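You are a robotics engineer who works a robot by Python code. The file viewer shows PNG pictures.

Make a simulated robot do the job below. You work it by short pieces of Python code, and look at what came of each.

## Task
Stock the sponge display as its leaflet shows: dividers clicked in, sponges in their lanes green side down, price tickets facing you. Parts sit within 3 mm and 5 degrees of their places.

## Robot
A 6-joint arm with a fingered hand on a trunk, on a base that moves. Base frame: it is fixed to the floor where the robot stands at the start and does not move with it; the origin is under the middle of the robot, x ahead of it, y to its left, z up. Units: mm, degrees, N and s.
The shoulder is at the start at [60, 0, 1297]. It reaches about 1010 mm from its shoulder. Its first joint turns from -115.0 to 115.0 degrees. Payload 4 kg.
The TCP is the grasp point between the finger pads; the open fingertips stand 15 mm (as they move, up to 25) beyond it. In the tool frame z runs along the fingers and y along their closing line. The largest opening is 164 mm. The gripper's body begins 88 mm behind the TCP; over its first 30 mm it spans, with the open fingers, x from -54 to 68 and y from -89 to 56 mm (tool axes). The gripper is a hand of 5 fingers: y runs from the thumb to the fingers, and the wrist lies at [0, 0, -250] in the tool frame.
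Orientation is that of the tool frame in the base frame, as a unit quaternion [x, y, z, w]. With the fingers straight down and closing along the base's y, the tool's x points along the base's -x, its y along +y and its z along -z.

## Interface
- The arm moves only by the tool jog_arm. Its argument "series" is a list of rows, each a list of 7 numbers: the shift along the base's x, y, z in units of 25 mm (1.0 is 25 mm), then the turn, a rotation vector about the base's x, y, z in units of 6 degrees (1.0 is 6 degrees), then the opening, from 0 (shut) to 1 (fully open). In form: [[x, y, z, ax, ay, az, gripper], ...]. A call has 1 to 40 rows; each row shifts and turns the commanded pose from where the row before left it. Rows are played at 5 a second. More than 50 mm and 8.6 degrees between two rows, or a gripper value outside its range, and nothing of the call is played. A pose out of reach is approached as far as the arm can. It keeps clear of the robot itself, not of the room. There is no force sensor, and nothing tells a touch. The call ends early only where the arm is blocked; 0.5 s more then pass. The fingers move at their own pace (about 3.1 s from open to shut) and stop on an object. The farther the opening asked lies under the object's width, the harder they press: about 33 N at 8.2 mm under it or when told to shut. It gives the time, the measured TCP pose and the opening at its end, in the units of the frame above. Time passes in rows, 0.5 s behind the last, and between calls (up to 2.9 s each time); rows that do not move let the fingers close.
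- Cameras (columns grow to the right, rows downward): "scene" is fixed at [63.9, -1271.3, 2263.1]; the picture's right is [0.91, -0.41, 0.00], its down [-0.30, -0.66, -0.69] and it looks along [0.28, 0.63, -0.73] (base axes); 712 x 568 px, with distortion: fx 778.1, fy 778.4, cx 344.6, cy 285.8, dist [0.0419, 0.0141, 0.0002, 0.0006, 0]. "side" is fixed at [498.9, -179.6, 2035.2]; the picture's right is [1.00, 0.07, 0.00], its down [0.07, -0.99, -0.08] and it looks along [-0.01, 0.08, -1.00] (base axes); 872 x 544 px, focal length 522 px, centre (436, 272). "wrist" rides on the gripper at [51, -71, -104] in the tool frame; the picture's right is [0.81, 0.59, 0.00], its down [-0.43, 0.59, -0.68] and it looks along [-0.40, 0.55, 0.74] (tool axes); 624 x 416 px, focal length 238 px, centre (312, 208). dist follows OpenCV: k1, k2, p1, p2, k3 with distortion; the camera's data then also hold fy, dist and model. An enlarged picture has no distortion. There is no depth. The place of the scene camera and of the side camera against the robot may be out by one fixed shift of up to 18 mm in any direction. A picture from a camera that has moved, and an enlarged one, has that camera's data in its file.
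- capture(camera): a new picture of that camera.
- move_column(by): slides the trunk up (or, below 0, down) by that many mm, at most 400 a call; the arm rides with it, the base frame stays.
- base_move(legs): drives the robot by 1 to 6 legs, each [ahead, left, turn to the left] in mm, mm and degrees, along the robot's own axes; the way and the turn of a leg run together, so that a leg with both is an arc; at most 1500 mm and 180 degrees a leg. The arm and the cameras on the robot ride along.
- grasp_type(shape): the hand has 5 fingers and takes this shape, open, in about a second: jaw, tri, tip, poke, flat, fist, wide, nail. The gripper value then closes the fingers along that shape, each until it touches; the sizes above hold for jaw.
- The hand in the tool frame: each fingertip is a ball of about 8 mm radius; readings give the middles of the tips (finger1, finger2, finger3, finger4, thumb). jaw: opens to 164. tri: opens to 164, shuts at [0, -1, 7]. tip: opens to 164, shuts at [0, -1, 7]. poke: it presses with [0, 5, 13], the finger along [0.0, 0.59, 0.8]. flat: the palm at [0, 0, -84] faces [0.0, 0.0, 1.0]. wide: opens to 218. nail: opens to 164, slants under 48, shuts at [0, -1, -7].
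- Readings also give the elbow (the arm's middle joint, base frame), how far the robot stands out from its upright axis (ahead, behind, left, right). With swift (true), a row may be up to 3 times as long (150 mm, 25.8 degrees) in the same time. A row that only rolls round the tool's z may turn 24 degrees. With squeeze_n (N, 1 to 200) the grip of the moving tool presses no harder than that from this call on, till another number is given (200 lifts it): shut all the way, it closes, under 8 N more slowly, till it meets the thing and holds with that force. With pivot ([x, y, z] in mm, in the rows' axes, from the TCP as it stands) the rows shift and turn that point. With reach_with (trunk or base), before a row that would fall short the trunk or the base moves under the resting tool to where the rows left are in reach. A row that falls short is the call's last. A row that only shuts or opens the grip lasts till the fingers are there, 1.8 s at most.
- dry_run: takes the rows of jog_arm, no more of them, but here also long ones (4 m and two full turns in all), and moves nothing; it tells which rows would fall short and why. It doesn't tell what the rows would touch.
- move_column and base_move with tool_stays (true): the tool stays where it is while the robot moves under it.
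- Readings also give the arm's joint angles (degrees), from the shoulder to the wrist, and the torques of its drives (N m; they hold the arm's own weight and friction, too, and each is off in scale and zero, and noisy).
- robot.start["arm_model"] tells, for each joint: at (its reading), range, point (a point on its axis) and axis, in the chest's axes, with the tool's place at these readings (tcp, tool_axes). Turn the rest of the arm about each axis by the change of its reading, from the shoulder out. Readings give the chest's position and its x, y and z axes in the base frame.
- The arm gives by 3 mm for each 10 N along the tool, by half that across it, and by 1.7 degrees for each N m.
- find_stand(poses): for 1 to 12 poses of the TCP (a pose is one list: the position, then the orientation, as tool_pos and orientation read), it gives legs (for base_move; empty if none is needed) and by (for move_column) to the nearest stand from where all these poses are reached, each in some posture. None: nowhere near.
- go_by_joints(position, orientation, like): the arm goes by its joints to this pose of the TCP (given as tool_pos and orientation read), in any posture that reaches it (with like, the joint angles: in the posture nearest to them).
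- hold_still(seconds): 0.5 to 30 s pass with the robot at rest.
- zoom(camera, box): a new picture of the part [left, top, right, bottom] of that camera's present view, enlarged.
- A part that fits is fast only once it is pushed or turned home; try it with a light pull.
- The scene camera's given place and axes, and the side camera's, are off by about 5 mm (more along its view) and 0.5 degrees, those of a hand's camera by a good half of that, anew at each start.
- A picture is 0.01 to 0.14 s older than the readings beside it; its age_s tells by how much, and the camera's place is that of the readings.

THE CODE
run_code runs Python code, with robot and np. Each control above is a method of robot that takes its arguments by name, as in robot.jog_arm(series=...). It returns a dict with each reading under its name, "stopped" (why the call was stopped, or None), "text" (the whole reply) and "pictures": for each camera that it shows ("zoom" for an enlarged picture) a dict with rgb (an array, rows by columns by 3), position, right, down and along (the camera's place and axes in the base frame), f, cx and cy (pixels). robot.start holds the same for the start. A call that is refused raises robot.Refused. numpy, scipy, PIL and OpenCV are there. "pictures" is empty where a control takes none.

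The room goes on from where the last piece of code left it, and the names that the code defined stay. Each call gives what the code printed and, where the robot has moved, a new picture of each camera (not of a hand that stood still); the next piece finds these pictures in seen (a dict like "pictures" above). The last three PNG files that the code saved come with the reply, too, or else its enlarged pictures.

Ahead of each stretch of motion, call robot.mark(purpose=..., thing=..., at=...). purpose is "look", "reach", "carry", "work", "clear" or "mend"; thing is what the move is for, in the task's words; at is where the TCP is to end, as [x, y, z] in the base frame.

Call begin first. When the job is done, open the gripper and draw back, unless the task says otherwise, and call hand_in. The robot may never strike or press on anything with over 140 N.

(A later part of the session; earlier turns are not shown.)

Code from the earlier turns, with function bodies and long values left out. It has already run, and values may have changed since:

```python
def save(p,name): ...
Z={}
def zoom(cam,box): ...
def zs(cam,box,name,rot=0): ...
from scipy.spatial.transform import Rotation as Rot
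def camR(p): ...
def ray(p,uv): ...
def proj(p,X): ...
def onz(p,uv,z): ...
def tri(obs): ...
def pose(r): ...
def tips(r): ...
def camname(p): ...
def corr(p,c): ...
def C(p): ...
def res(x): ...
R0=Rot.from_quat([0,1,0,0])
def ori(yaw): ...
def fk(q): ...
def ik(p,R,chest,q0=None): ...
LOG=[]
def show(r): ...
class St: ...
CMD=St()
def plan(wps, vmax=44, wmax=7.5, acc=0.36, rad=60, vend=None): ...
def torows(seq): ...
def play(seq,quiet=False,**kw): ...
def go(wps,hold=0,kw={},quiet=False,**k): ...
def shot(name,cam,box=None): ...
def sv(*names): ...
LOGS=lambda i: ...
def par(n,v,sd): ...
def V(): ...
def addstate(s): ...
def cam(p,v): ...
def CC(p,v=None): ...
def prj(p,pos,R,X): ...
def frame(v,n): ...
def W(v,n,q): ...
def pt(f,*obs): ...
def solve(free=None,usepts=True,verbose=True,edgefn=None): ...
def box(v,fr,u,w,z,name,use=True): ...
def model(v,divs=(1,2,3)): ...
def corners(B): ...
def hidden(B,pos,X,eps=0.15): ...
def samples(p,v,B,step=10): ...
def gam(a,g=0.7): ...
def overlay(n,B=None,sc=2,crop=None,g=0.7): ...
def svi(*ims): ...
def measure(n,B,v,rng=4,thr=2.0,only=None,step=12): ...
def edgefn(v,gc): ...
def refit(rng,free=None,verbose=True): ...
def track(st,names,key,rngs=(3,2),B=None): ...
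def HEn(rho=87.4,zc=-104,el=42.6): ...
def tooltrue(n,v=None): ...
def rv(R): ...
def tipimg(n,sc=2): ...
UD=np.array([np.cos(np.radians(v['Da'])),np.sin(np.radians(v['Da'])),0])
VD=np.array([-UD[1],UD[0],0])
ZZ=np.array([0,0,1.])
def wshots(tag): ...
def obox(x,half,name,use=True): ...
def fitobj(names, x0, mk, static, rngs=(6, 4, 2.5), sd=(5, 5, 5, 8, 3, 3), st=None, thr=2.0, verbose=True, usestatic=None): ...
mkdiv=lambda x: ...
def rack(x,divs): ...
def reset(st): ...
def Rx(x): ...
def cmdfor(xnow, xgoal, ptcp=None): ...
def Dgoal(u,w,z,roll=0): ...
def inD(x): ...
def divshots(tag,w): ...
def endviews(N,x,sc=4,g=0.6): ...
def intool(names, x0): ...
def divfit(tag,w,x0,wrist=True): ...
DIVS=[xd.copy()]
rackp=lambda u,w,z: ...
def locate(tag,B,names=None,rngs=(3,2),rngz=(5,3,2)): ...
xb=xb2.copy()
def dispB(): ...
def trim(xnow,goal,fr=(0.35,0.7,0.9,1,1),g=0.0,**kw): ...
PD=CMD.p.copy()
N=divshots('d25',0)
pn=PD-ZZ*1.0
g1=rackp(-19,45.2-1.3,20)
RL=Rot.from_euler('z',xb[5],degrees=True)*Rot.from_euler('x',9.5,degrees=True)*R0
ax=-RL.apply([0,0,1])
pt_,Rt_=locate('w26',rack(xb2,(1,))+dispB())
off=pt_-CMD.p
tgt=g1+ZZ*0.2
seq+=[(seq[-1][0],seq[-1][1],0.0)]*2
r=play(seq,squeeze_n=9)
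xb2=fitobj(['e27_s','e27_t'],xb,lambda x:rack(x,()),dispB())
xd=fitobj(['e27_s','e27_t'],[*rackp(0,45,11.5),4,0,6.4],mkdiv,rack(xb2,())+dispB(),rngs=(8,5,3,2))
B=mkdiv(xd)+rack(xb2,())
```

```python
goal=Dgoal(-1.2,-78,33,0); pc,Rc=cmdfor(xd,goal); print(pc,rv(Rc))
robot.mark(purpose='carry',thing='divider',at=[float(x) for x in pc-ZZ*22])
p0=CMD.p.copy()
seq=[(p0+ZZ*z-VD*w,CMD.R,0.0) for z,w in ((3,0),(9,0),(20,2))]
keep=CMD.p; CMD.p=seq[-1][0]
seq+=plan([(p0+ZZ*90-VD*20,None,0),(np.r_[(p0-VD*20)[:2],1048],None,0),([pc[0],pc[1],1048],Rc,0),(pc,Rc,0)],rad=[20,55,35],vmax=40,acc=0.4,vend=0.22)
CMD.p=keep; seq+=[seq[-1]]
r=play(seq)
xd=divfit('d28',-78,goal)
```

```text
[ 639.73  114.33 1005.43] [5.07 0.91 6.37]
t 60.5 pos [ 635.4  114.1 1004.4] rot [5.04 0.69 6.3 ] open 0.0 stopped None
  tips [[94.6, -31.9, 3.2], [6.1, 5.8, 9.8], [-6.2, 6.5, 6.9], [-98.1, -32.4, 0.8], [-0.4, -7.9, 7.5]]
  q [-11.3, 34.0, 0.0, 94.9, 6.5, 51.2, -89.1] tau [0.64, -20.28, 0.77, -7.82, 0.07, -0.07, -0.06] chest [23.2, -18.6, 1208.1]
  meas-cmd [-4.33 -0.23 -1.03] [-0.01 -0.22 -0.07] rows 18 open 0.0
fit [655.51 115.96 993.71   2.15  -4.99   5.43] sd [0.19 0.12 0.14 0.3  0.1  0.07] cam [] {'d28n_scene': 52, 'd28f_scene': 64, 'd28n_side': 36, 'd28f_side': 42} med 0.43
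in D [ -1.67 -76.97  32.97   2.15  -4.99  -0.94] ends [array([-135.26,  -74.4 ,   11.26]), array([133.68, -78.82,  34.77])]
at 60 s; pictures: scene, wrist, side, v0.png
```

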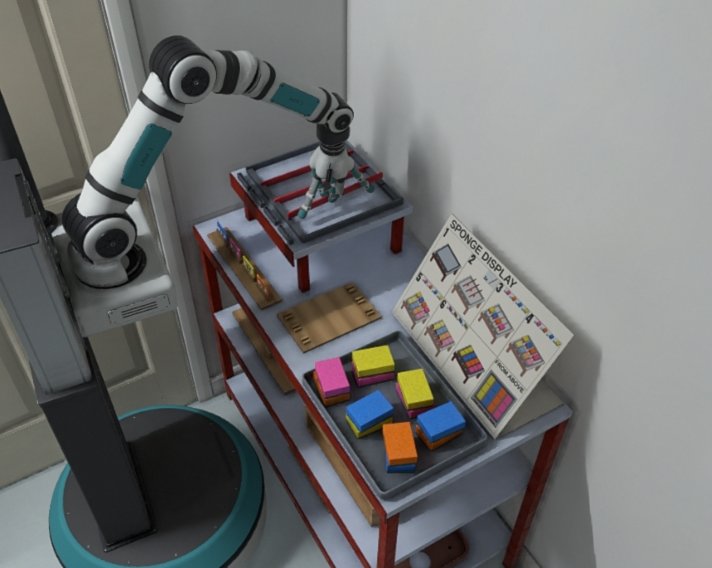

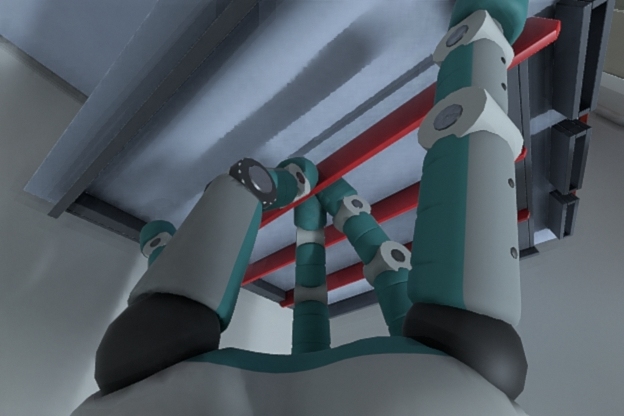

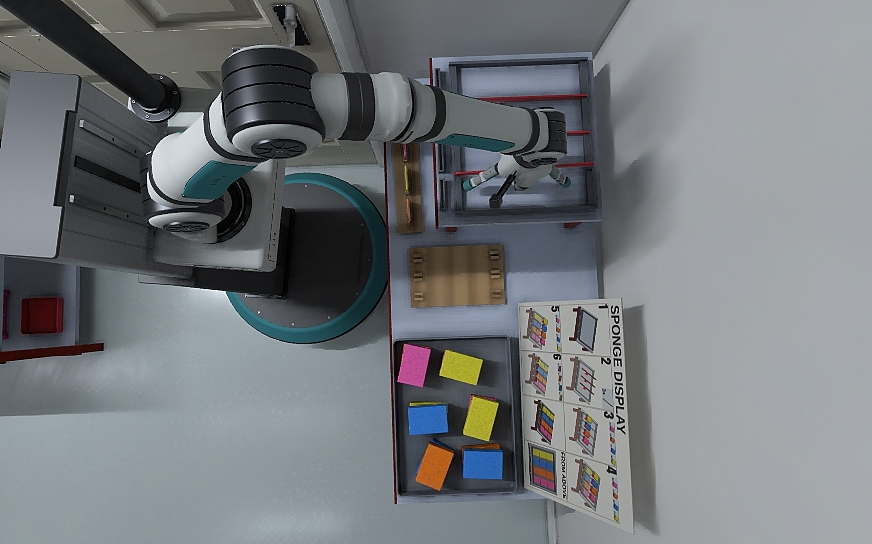

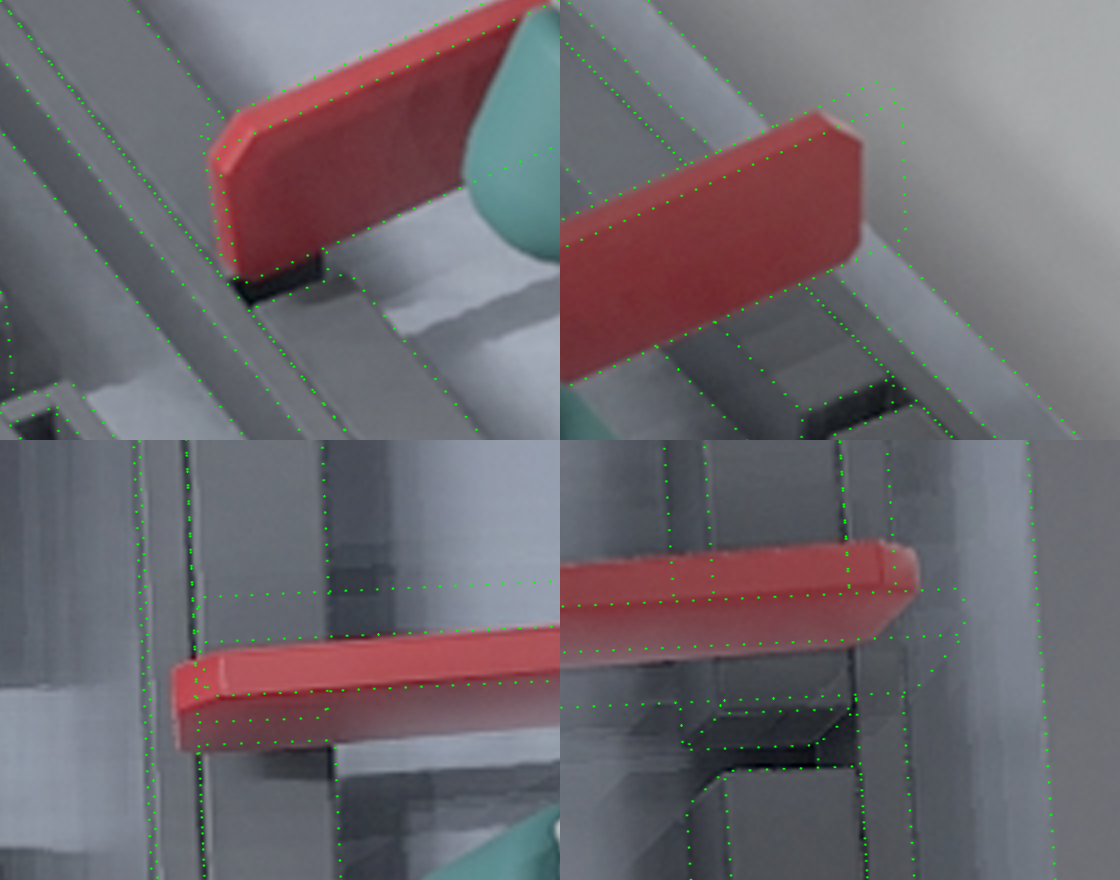

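```python
N=[f'd28{e}_{c}' for c in ('scene','side') for e in 'nf']
x0=xd.copy(); x0[:3]+=-UD*3.5-ZZ*0; x0[5]=V()['Da']+1.0; x0[4]=-3.0
for yaw,pit,z in ((1.0,-3,33),(1.5,-2.5,33),(2,-2,33)):
    x=Dgoal(-4.5,-77.5,z,2)+[0,0,0,0,pit,yaw]
    x=fitobj(N,x,mkdiv,dispB(),rngs=(12,8,5,3,2)); print(inD(x))
svi(endviews(N,x,4),np.hstack([gam(Z[n]['rgb']) for n in N[:2]]))
```

```text
fit [653.26 115.51 993.7    1.99  -2.57   7.98] sd [0.13 0.06 0.09 0.2  0.06 0.03] cam [] {'d28n_scene': 73, 'd28f_scene': 79, 'd28n_side': 61, 'd28f_side': 72} med 0.37
[ -3.95 -77.18  32.96   1.99  -2.57   1.61]
fit [653.26 115.51 993.7    1.99  -2.57   7.98] sd [0.13 0.06 0.09 0.2  0.06 0.03] cam [] {'d28n_scene': 73, 'd28f_scene': 79, 'd28n_side': 61, 'd28f_side': 72} med 0.37
[ -3.95 -77.18  32.96   1.99  -2.57   1.61]
fit [653.26 115.51 993.7    1.99  -2.57   7.98] sd [0.13 0.06 0.09 0.2  0.06 0.03] cam [] {'d28n_scene': 73, 'd28f_scene': 79, 'd28n_side': 61, 'd28f_side': 72} med 0.37
[ -3.95 -77.18  32.96   1.99  -2.57   1.61]
at 60 s; pictures: v0.png, v1.png
```

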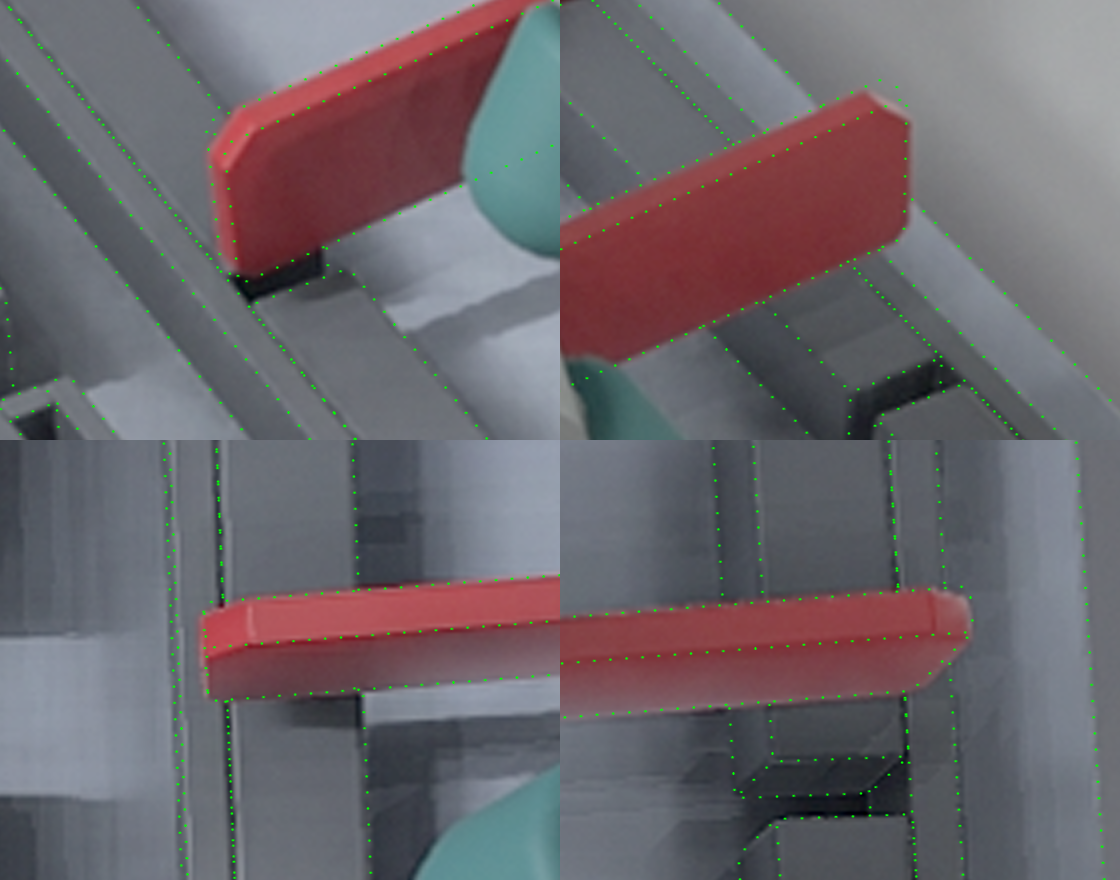

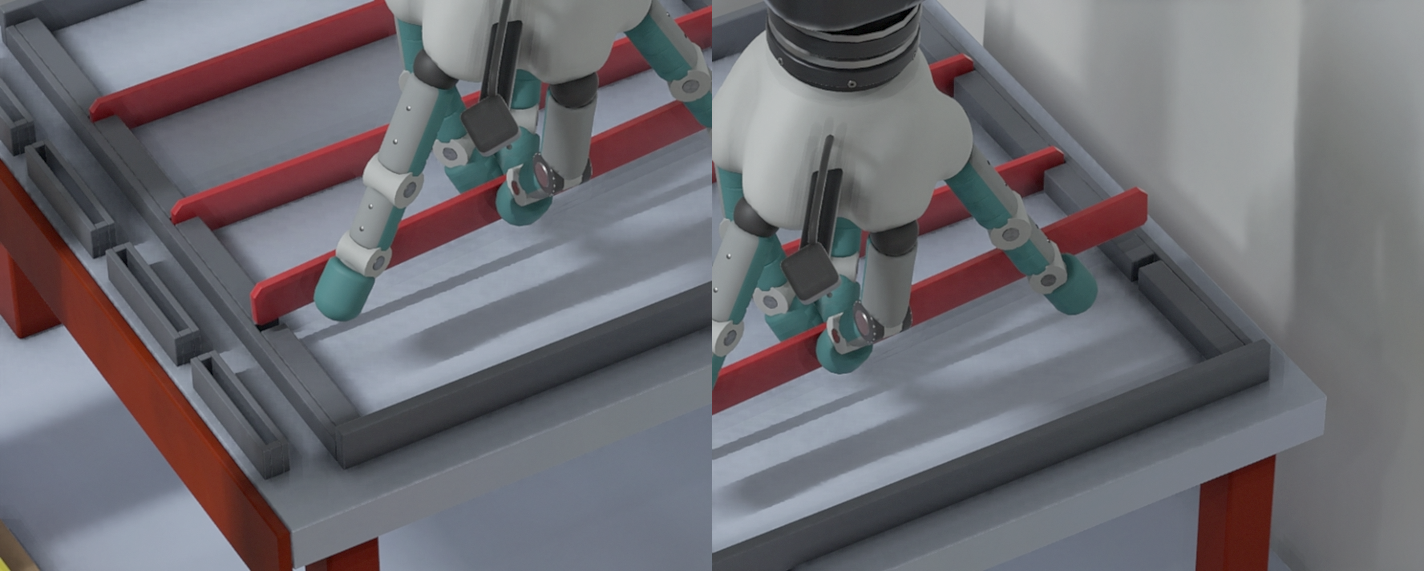

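```python
xd=x.copy()
goal=Dgoal(-0.5,-78,24.6,0.5)+[0,0,0,0,-0.7,0]; trim(xd,goal,fr=(0.3,0.6,0.85,1,1))
xd=divfit('d29',-78,goal)
```

```text
meas-cmd [-3.04  0.47 -0.61] [-0.14  0.03  0.08] rows 5 open 0.0
[[94.6, -31.9, 3.2], [6.1, 5.8, 9.8], [-6.2, 6.5, 6.9], [-98.1, -32.4, 0.8], [-0.4, -7.9, 7.5]] [0.37, -20.71, 0.75, -8.35, -0.07, 0.1, 0.02]
fit [658.76 114.95 986.4    0.9   -0.57   6.6 ] sd [0.14 0.07 0.09 0.21 0.06 0.03] cam [] {'d29n_scene': 71, 'd29f_scene': 75, 'd29n_side': 49, 'd29f_side': 63} med 0.35
in D [  1.45 -78.34  25.66   0.9   -0.57   0.24] ends [array([-133.44,  -78.75,   14.33]), array([136.54, -77.62,  17.  ])]
at 62 s; pictures: scene, wrist, side, v0.png
```

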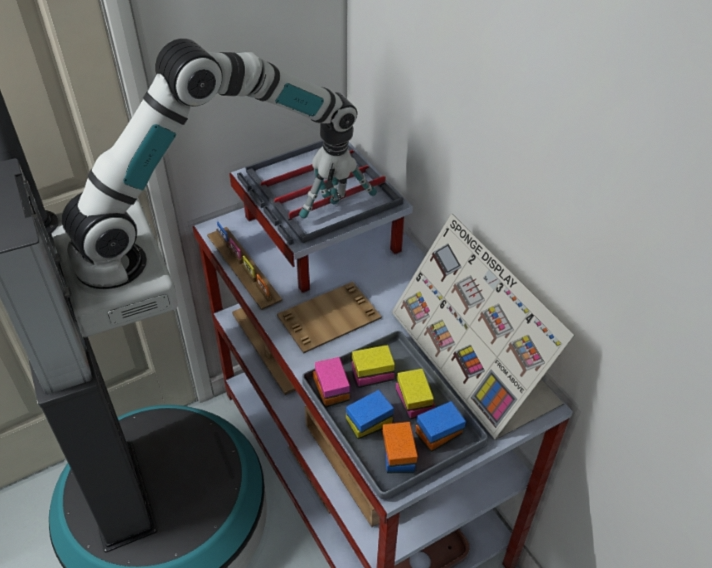

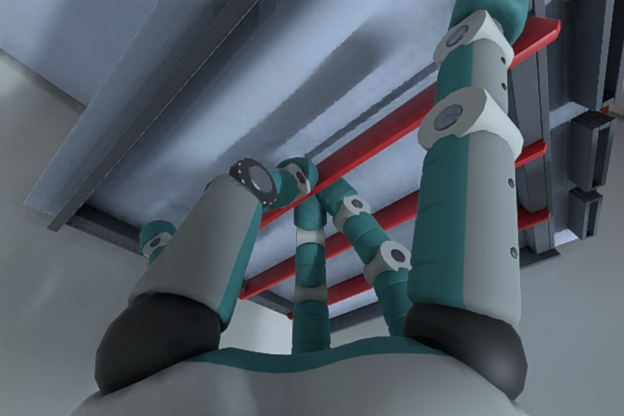

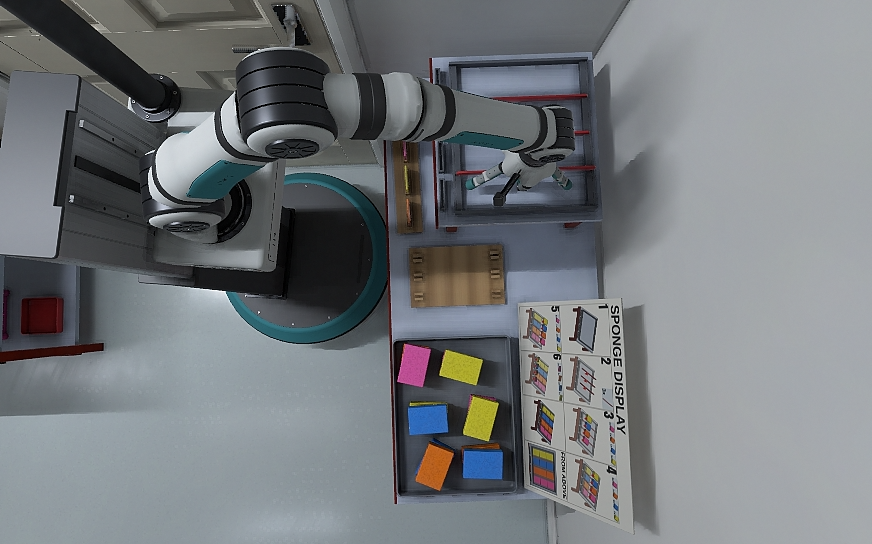

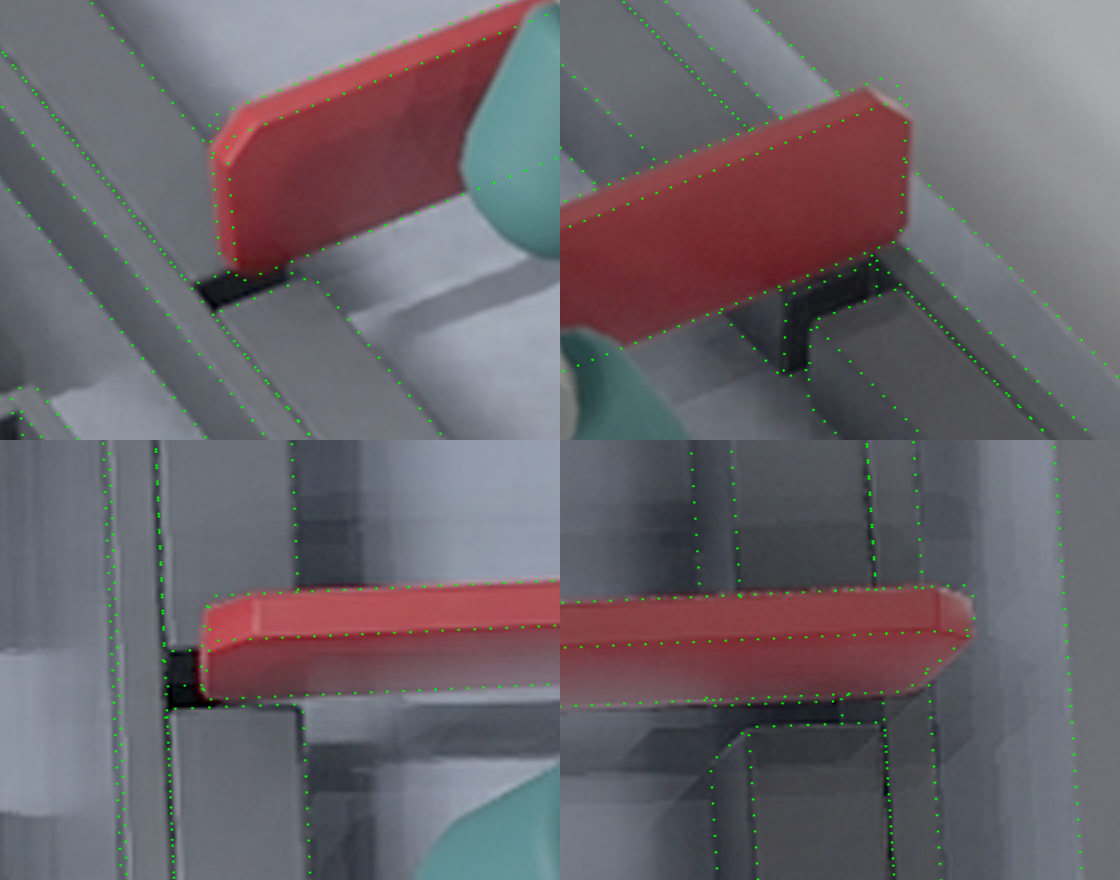

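```python
robot.mark(purpose='work',thing='divider',at=[float(x) for x in CMD.p-ZZ*15])
g=Dgoal(0.0,-78.1,24.2,0.9)+[0,0,0,0,-0.57,0.06]; pc,Rc=cmdfor(xd,g)
r=play([(pc-ZZ*b,Rc,0.0) for b in (0,0.7,1.6,2.5)],quiet=True)
xd=divfit('d30',-78,g-[0,0,2.5,0,0,0])
```

```text
meas-cmd [-1.87  0.13 -0.35] [-0.14 -0.19  0.13] rows 4 open 0.0
fit [657.13 117.42 980.24   1.72  -1.33   6.29] sd [0.16 0.09 0.11 0.24 0.07 0.04] cam [] {'d30n_scene': 67, 'd30f_scene': 78, 'd30n_side': 31, 'd30f_side': 55} med 0.39
in D [  0.11 -75.71  19.5    1.72  -1.33  -0.08] ends [array([-134.63,  -75.22,    6.38]), array([135.3 , -75.6 ,  12.64])]
at 63 s; pictures: scene, wrist, side, v0.png
```

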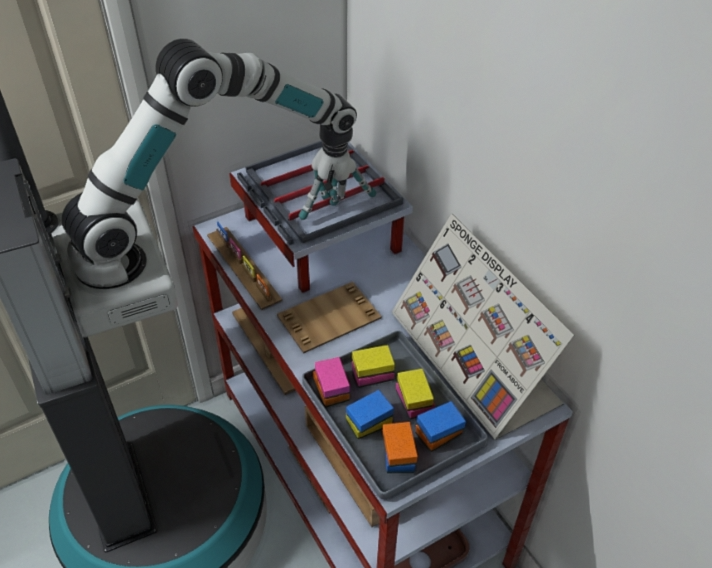

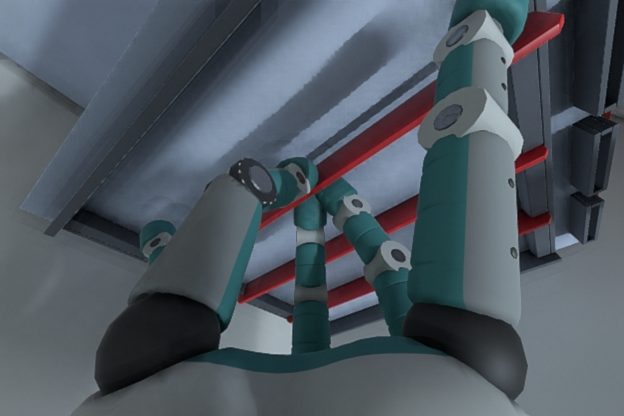

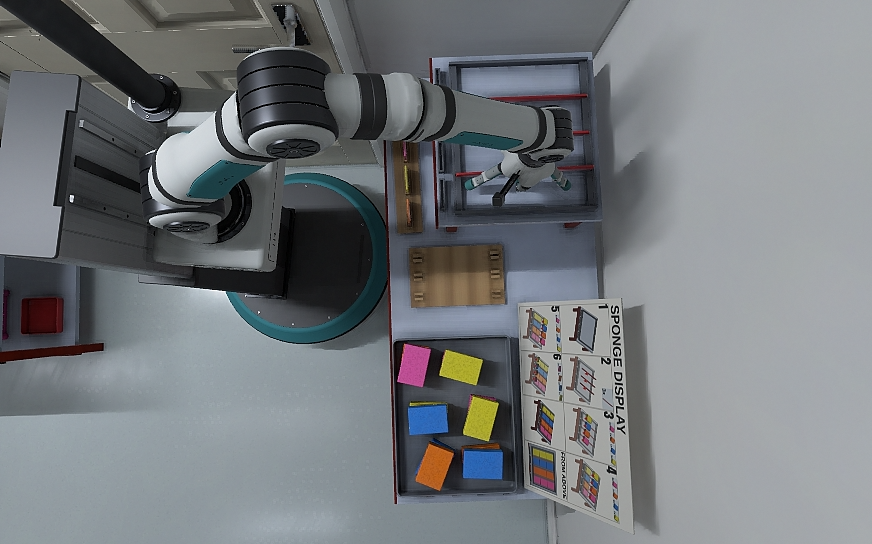

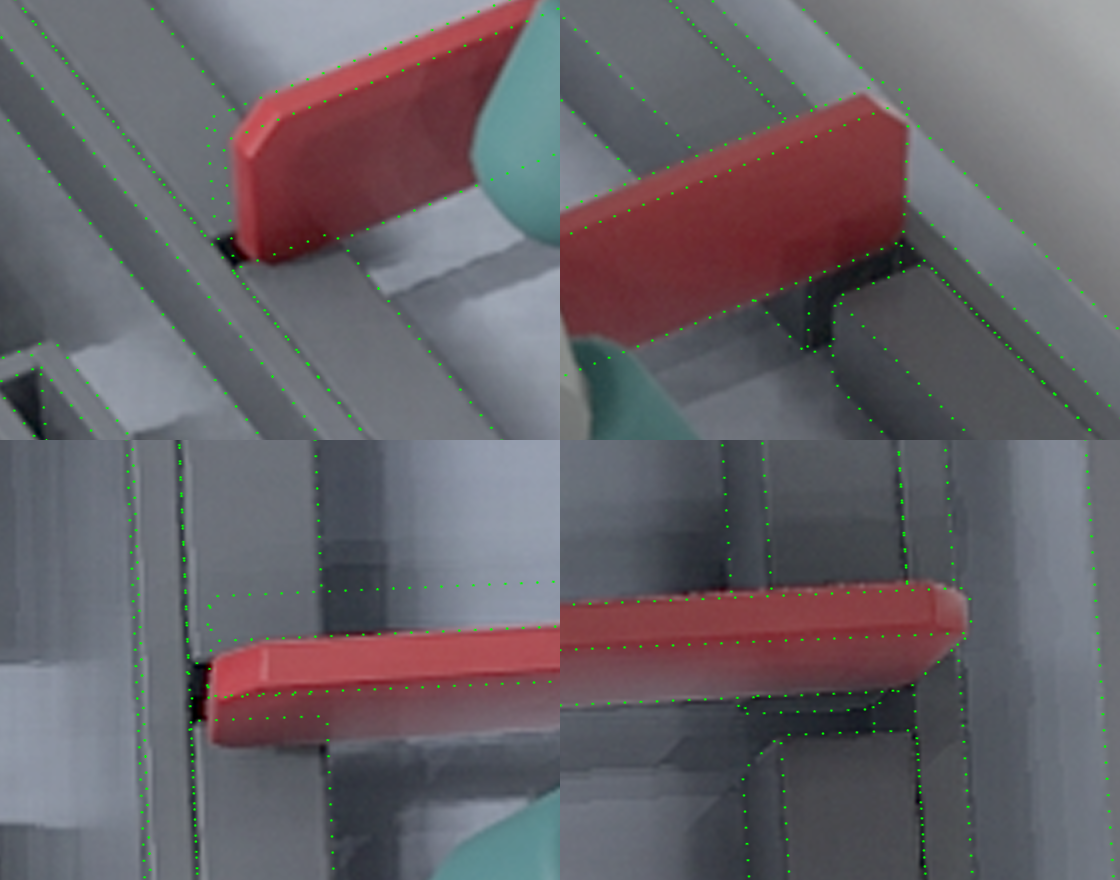

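```python
def score(N,B0,static):
    v=V();B=B0+static;nm=[b['name'] for b in B0];s=0
    for n in N:
        e=measure(n,B,v,rng=1.5,only=lambda q:q in nm); s+=(e['w']*np.exp(-e['off']**2/1.0)).sum()
    return s
def bestfit(N,starts,mk,static,rngs=(9,5,2.5),**k):
    out=[]
    for x0 in starts:
        x=fitobj(N,x0,mk,static,rngs=rngs,verbose=False,**k); out.append((score(N,mk(x),static),x))
    out.sort(key=lambda t:-t[0]); print('scores',[round(float(o[0])) for o in out])
    return fitobj(N,out[0][1],mk,static,rngs=(2.5,2),**k)
def divfit(tag,w,x0,new=True):
    N=divshots(tag,w) if new else [f'{tag}{e}_{c}' for c in ('scene','side') for e in 'nf']
    best=bestfit(N,[x0+[0,0,0,0,p,y] for p,y in ((0,0),(0,1.2),(0,-1.2),(1.2,0),(-1.2,0))],mkdiv,dispB())
    print('in D',inD(best), 'ends',[inD(np.r_[best[:3]+Rx(best).apply([e,0,-10]),0,0,0])[:3] for e in (-135,135)])
    svi(endviews(N,best,4)); return best
xd=divfit('d30',-78,g-[0,0,2.5,0,0,0],new=False); print(LOG[-1]['fingertips'])
```

```text
scores [182, 182, 151, 149, 134]
fit [657.46 114.8  982.79   0.74   0.03   7.66] sd [0.18 0.06 0.09 0.21 0.07 0.03] cam [] {'d30n_scene': 70, 'd30f_scene': 76, 'd30n_side': 48, 'd30f_side': 63} med 0.42
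in D [  0.14 -78.35  22.05   0.74   0.03   1.29] ends [array([-134.83,  -81.26,   12.12]), array([135.1 , -75.18,  11.98])]
[[94.6, -31.9, 3.2], [6.0, 6.2, 8.3], [-6.2, 6.5, 6.9], [-98.1, -32.4, 0.8], [-0.4, -7.9, 7.5]]
at 63 s; pictures: v0.png
```

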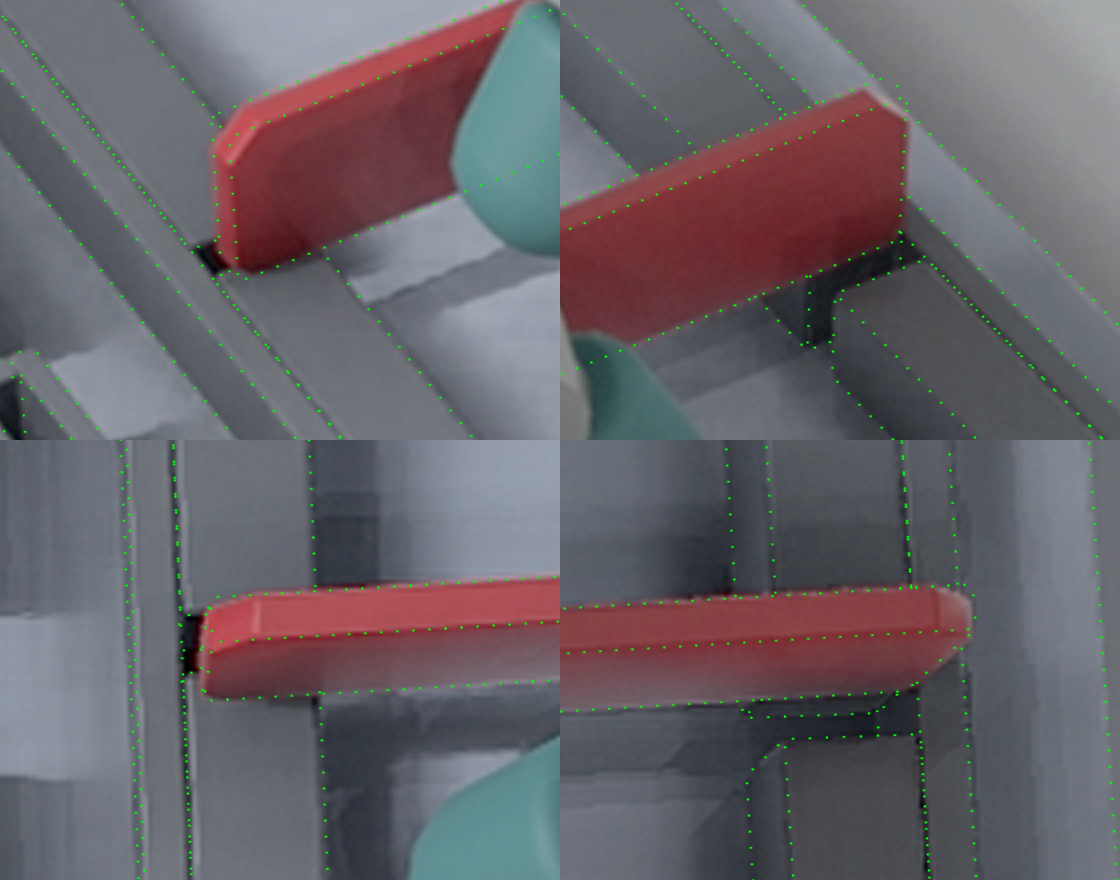

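```python
p0=CMD.p.copy();Rk=CMD.R; c=xd[:3].copy(); ptcp=pose(LOG[-1])[0]
seq=[]
for a,b in ((-0.45,0),(-0.85,0.1),(-1.1,0.6),(-1.3,1.2),(-1.35,1.9)):
    dR=Rot.from_euler('z',a,degrees=True); seq.append((p0+(c+dR.apply(ptcp-c)-ptcp)-ZZ*b+VD*0.25-UD*0.3,dR*Rk,0.0))
r=play(seq,quiet=True); print(r['fingertips'],r['joint torques'])
xd=divfit('d31',-78,Dgoal(-0.2,-78,20.5,0.7))
```

```text
meas-cmd [-0.26 -0.39  2.35] [-0.17 -0.14 -0.  ] rows 5 open 0.0
[[94.6, -31.9, 3.2], [6.0, 6.2, 8.3], [-6.2, 6.5, 6.9], [-98.1, -32.4, 0.8], [-0.4, -7.9, 7.5]] [0.15, -17.2, 0.75, -6.47, -0.08, 0.24, 0.02]
scores [190, 190, 190, 155, 139]
fit [657.36 115.65 982.75   1.41  -0.02   7.36] sd [0.16 0.06 0.09 0.2  0.06 0.03] cam [] {'d31n_scene': 76, 'd31f_scene': 80, 'd31n_side': 50, 'd31f_side': 67} med 0.37
in D [  0.14 -77.49  22.01   1.41  -0.02   0.99] ends [array([-134.84,  -79.58,   11.96]), array([135.12, -74.91,  12.07])]
at 64 s; pictures: scene, wrist, side, v0.png
```

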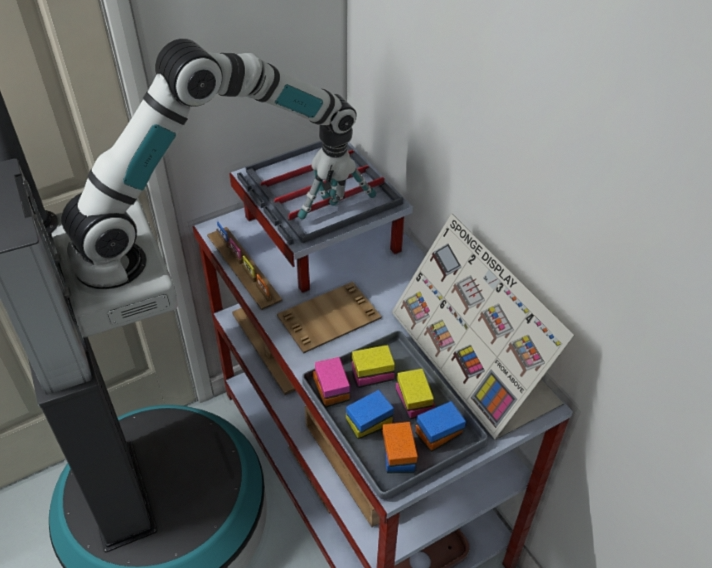

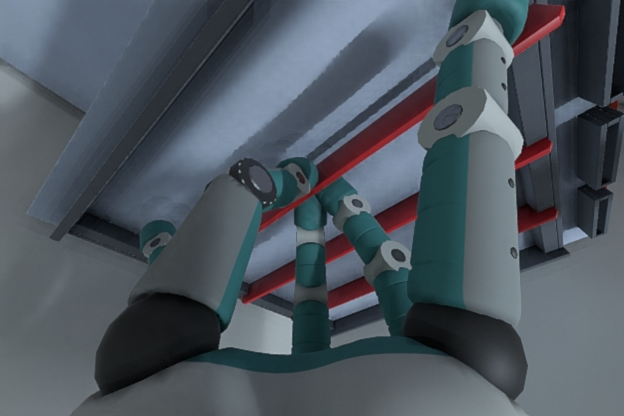

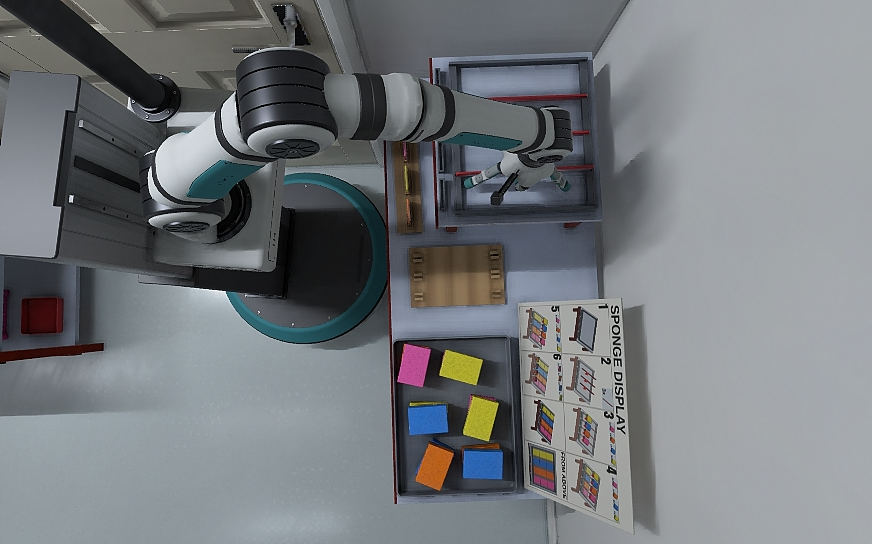

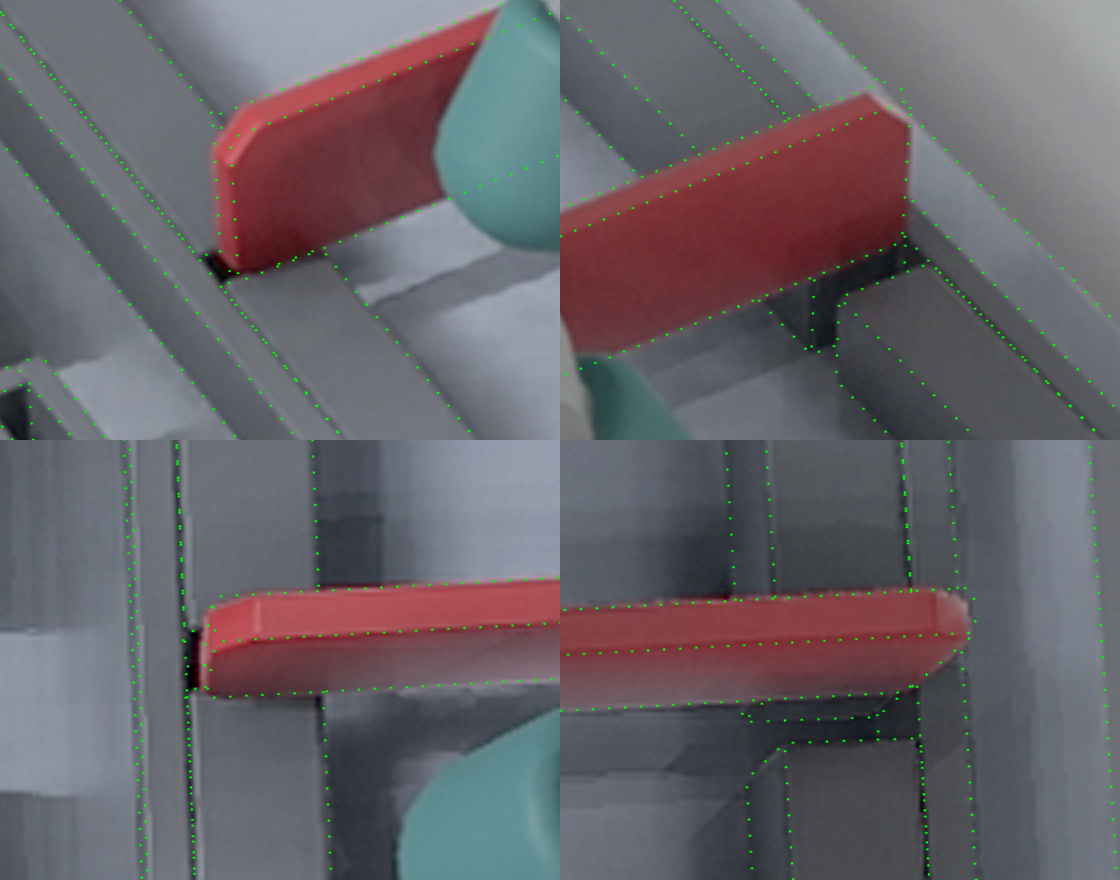

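```python
robot.mark(purpose='mend',thing='divider',at=[float(x) for x in CMD.p+ZZ*3.3])
p0=CMD.p.copy()
r=play([(p0+ZZ*b-VD*0.3,CMD.R,0.0) for b in (1.7,3.0,3.3)],quiet=True); print(r['fingertips'],r['joint torques'])
xd=divfit('d32',-78,Dgoal(0,-78,22.8,0.7)+[0,0,0,0,0,0.3])
```

```text
meas-cmd [-2.39 -0.49 -1.45] [-0.17 -0.14 -0.  ] rows 3 open 0.0
[[94.6, -31.9, 3.2], [6.0, 6.1, 9.1], [-6.2, 6.5, 6.9], [-98.1, -32.4, 0.8], [0.1, -9.6, 7.0]] [0.02, -20.14, 0.66, -8.57, 0.03, 0.04, 0.01]
scores [188, 188, 188, 185, 166]
fit [656.6  115.29 982.73   1.32  -0.46   6.39] sd [0.16 0.06 0.09 0.19 0.06 0.03] cam [] {'d32n_scene': 73, 'd32f_scene': 76, 'd32n_side': 47, 'd32f_side': 67} med 0.41
in D [ -0.65 -77.76  21.99   1.32  -0.46   0.02] ends [array([-135.57,  -77.58,   10.91]), array([134.43, -77.48,  13.08])]
at 65 s; pictures: scene, wrist, side, v0.png
```

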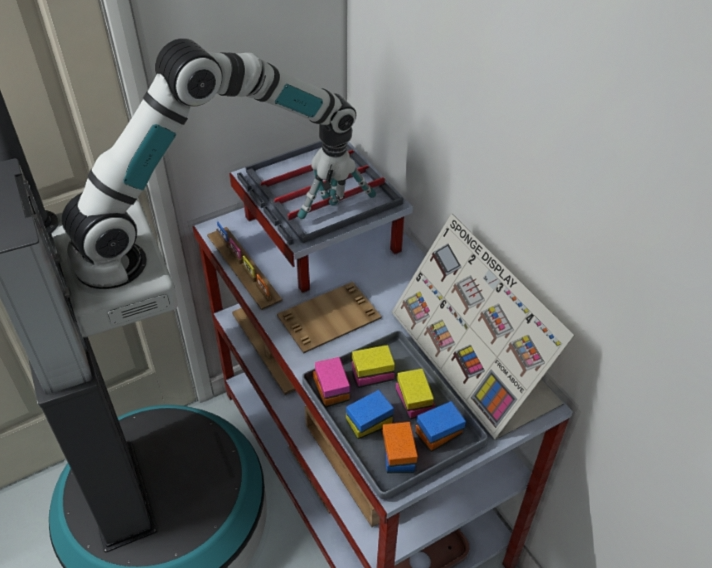

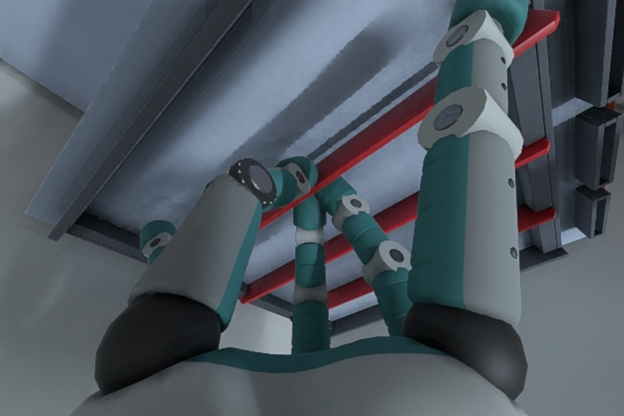

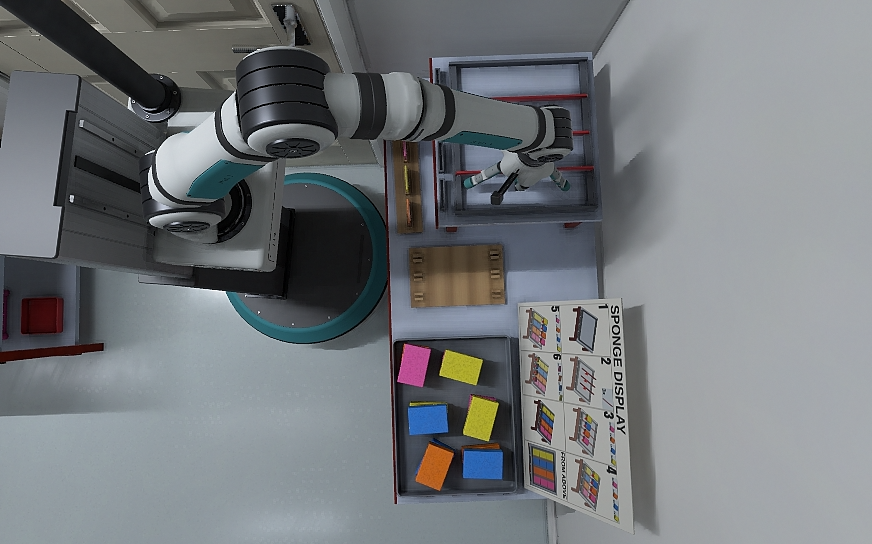

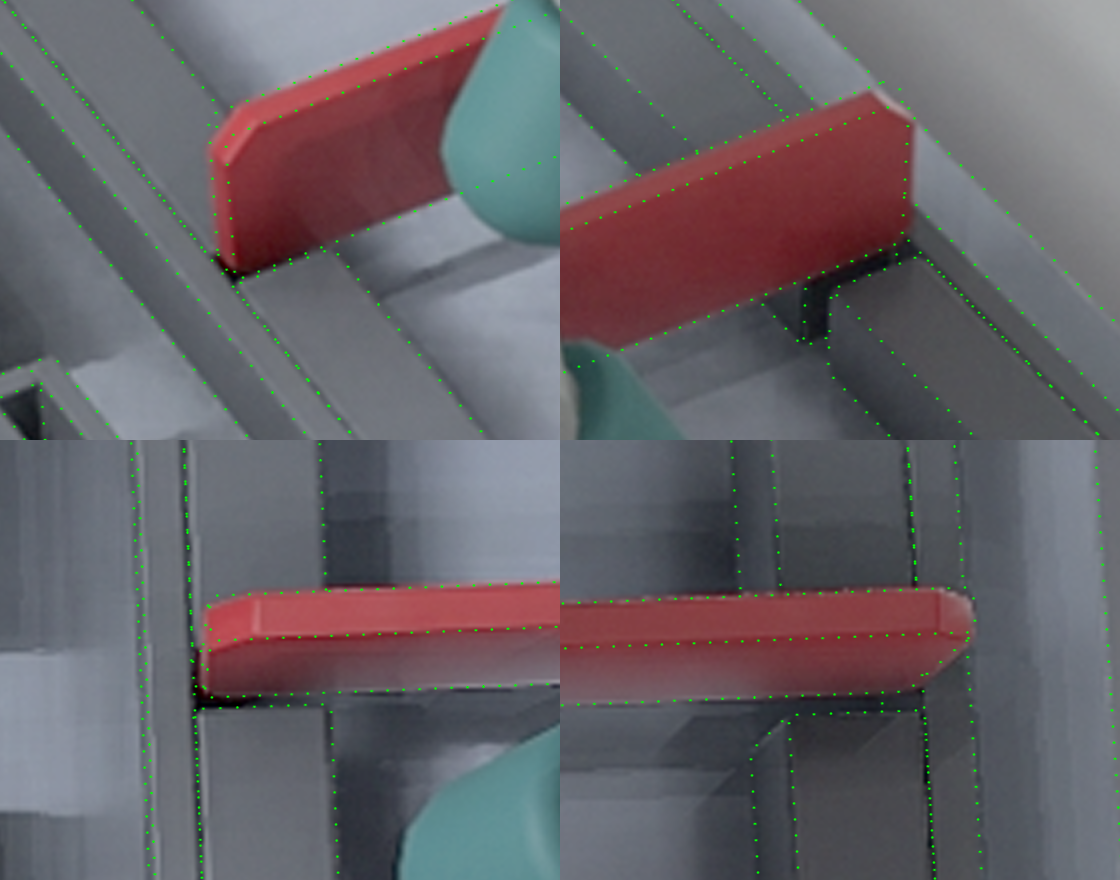

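```python
robot.mark(purpose='work',thing='divider',at=[float(x) for x in CMD.p-ZZ*12])
p0=CMD.p.copy()
r=play([(p0-ZZ*b-VD*0.4,CMD.R,0.0) for b in (0.6,1.5,2.8,4.4,6)],quiet=True); print(r['fingertips'],r['joint torques'])
xd=divfit('d33',-78,Dgoal(-0.5,-78,16.5,1)+[0,0,0,0,-0.7,0])
```

```text
meas-cmd [ 0.07  0.31 -1.95] [-0.17 -0.14 -0.  ] rows 5 open 0.0
[[94.6, -31.9, 3.2], [6.0, 6.1, 9.1], [-6.2, 6.5, 6.9], [-98.1, -32.4, 0.8], [0.1, -9.6, 7.0]] [0.04, -20.83, 0.62, -8.68, 0.08, -0.12, -0.01]
scores [184, 181, 181, 157, 154]
fit [657.44 114.92 977.31   2.13  -1.01   6.2 ] sd [0.25 0.07 0.09 0.21 0.06 0.03] cam [] {'d33n_scene': 69, 'd33f_scene': 78, 'd33n_side': 46, 'd33f_side': 64} med 0.38
in D [  0.14 -78.23  16.57   2.13  -1.01  -0.16] ends [array([-134.66,  -77.48,    4.19]), array([135.29, -78.24,   8.97])]
at 66 s; pictures: scene, wrist, side, v0.png
```

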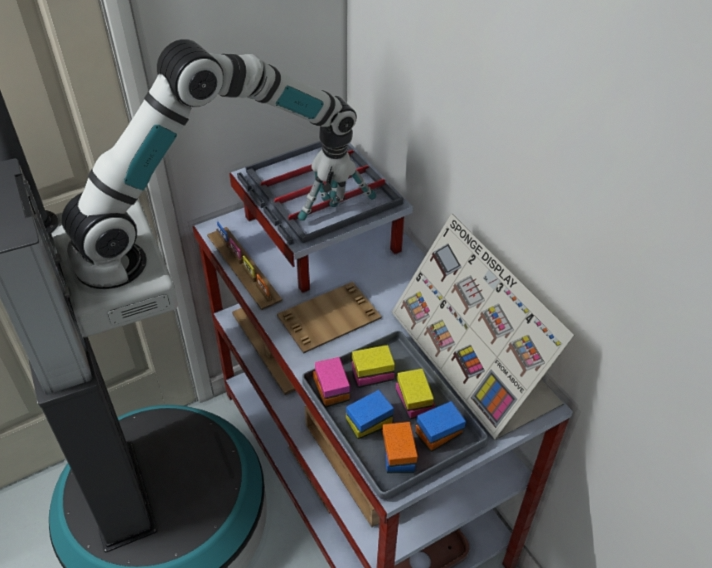

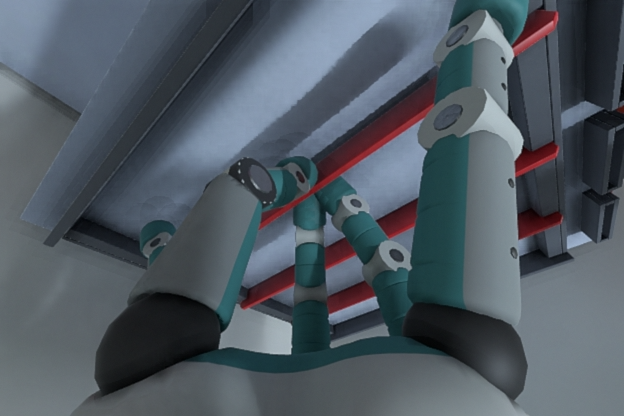

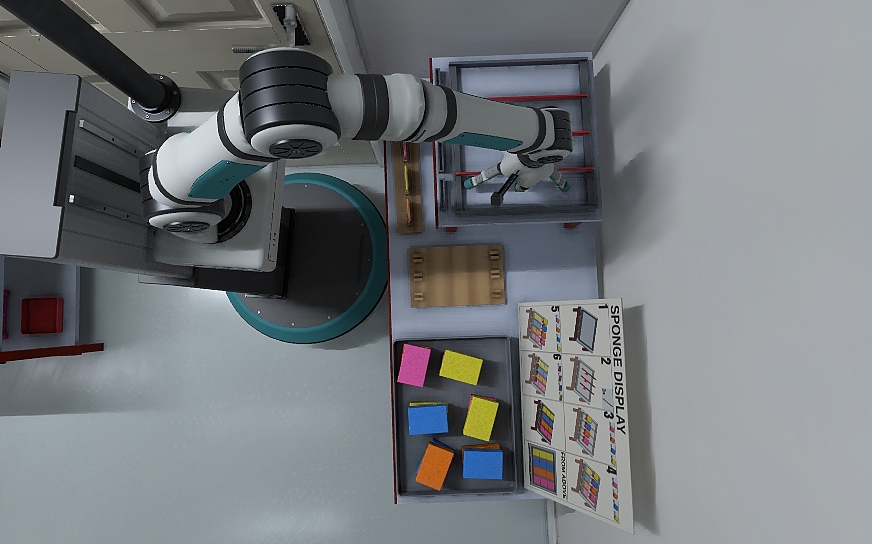

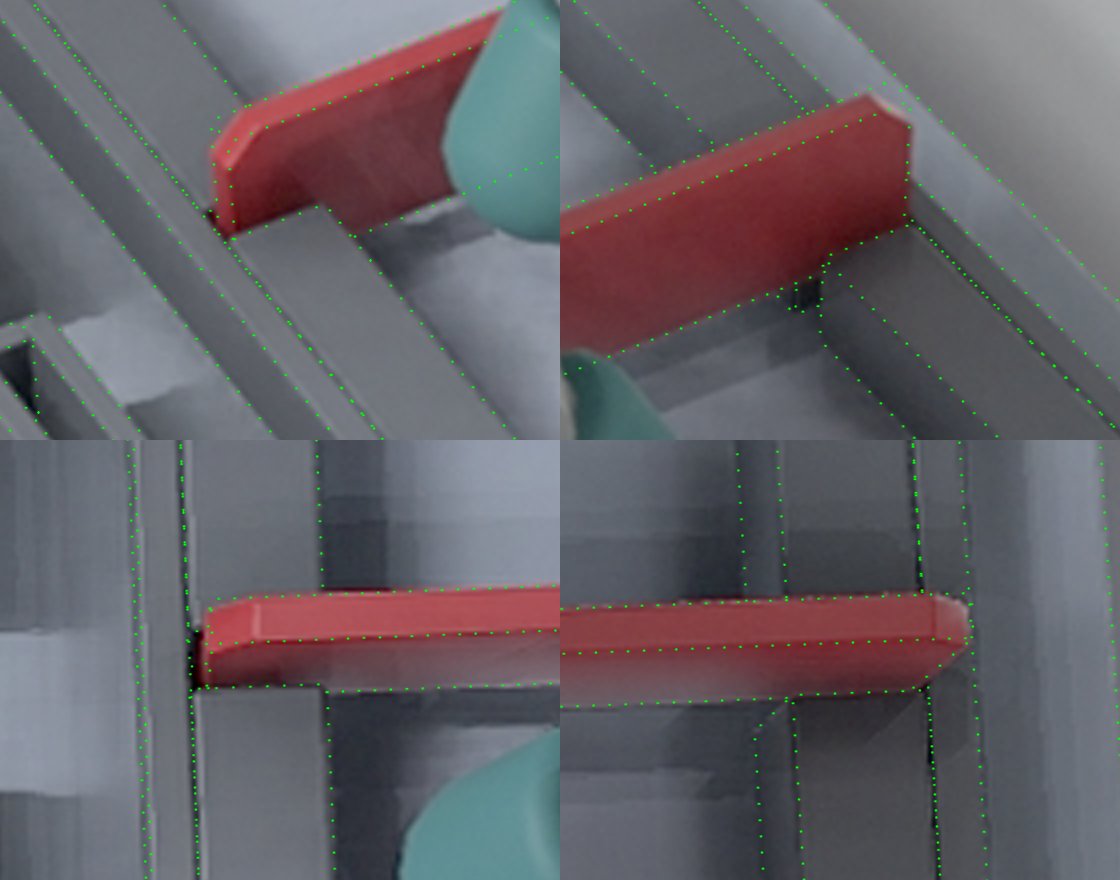

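```python
PD=CMD.p-ZZ*5.3-UD*0.8
r=play([(PD-ZZ*b,CMD.R,0.0) for b in (-4.3,-2.5,-0.5,1.3,3,4.7,6.3,6.3)],quiet=True,squeeze_n=14); print(r['fingertips'],r['joint torques'])
N=divshots('d34',-78); xd=fitobj(N,Dgoal(-0.5,-78,10,1),mkdiv,dispB(),rngs=(4,2.5,2)); print(inD(xd)); svi(endviews(N,xd,4))
if inD(xd)[2]<10.6 and abs(xd[4])<0.3:
    r=play([(PD+ZZ*b,CMD.R,0.0) for b in (-4,-2,-0.5,0.7,1.6)],quiet=True); print(r['fingertips'],r['joint torques'])
    N=divshots('d35',-78); xd=fitobj(N,xd,mkdiv,dispB(),rngs=(4,2.5,2)); print(inD(xd)); svi(endviews(N,xd,4))
```

```text
meas-cmd [-0.54  1.7   2.75] [-0.18 -0.03  0.  ] rows 8 open 0.0
[[94.6, -31.9, 3.2], [6.4, 5.6, 7.6], [-6.0, 6.4, 5.4], [-98.1, -32.4, 0.8], [0.1, -9.6, 7.0]] [0.01, -15.22, 0.68, -5.44, 0.01, -0.52, -0.02]
fit [656.64 114.92 970.7    1.01  -0.11   6.24] sd [0.19 0.07 0.1  0.3  0.06 0.03] cam [] {'d34n_scene': 51, 'd34f_scene': 63, 'd34n_side': 42, 'd34f_side': 65} med 0.39
[ -0.65 -78.14   9.96   1.01  -0.11  -0.12]
  meas-cmd [-0.74 -0.   -1.35] [-0.28 -0.15  0.11] rows 5 open 0.0
[[94.6, -31.9, 3.2], [4.8, 4.9, 7.4], [-6.7, 6.0, 7.0], [-98.1, -32.4, 0.8], [0.1, -9.6, 7.0]] [0.04, -23.24, 0.83, -9.97, 0.28, 0.49, -0.06]
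fit [656.99 114.21 970.41  -5.49   0.06   6.27] sd [0.25 0.08 0.08 0.25 0.05 0.03] cam [] {'d35n_scene': 69, 'd35f_scene': 80, 'd35n_side': 49, 'd35f_side': 56} med 0.15
[ -0.39 -78.88   9.68  -5.49   0.06  -0.1 ]
at 70 s; pictures: scene, wrist, side, v0.png
```

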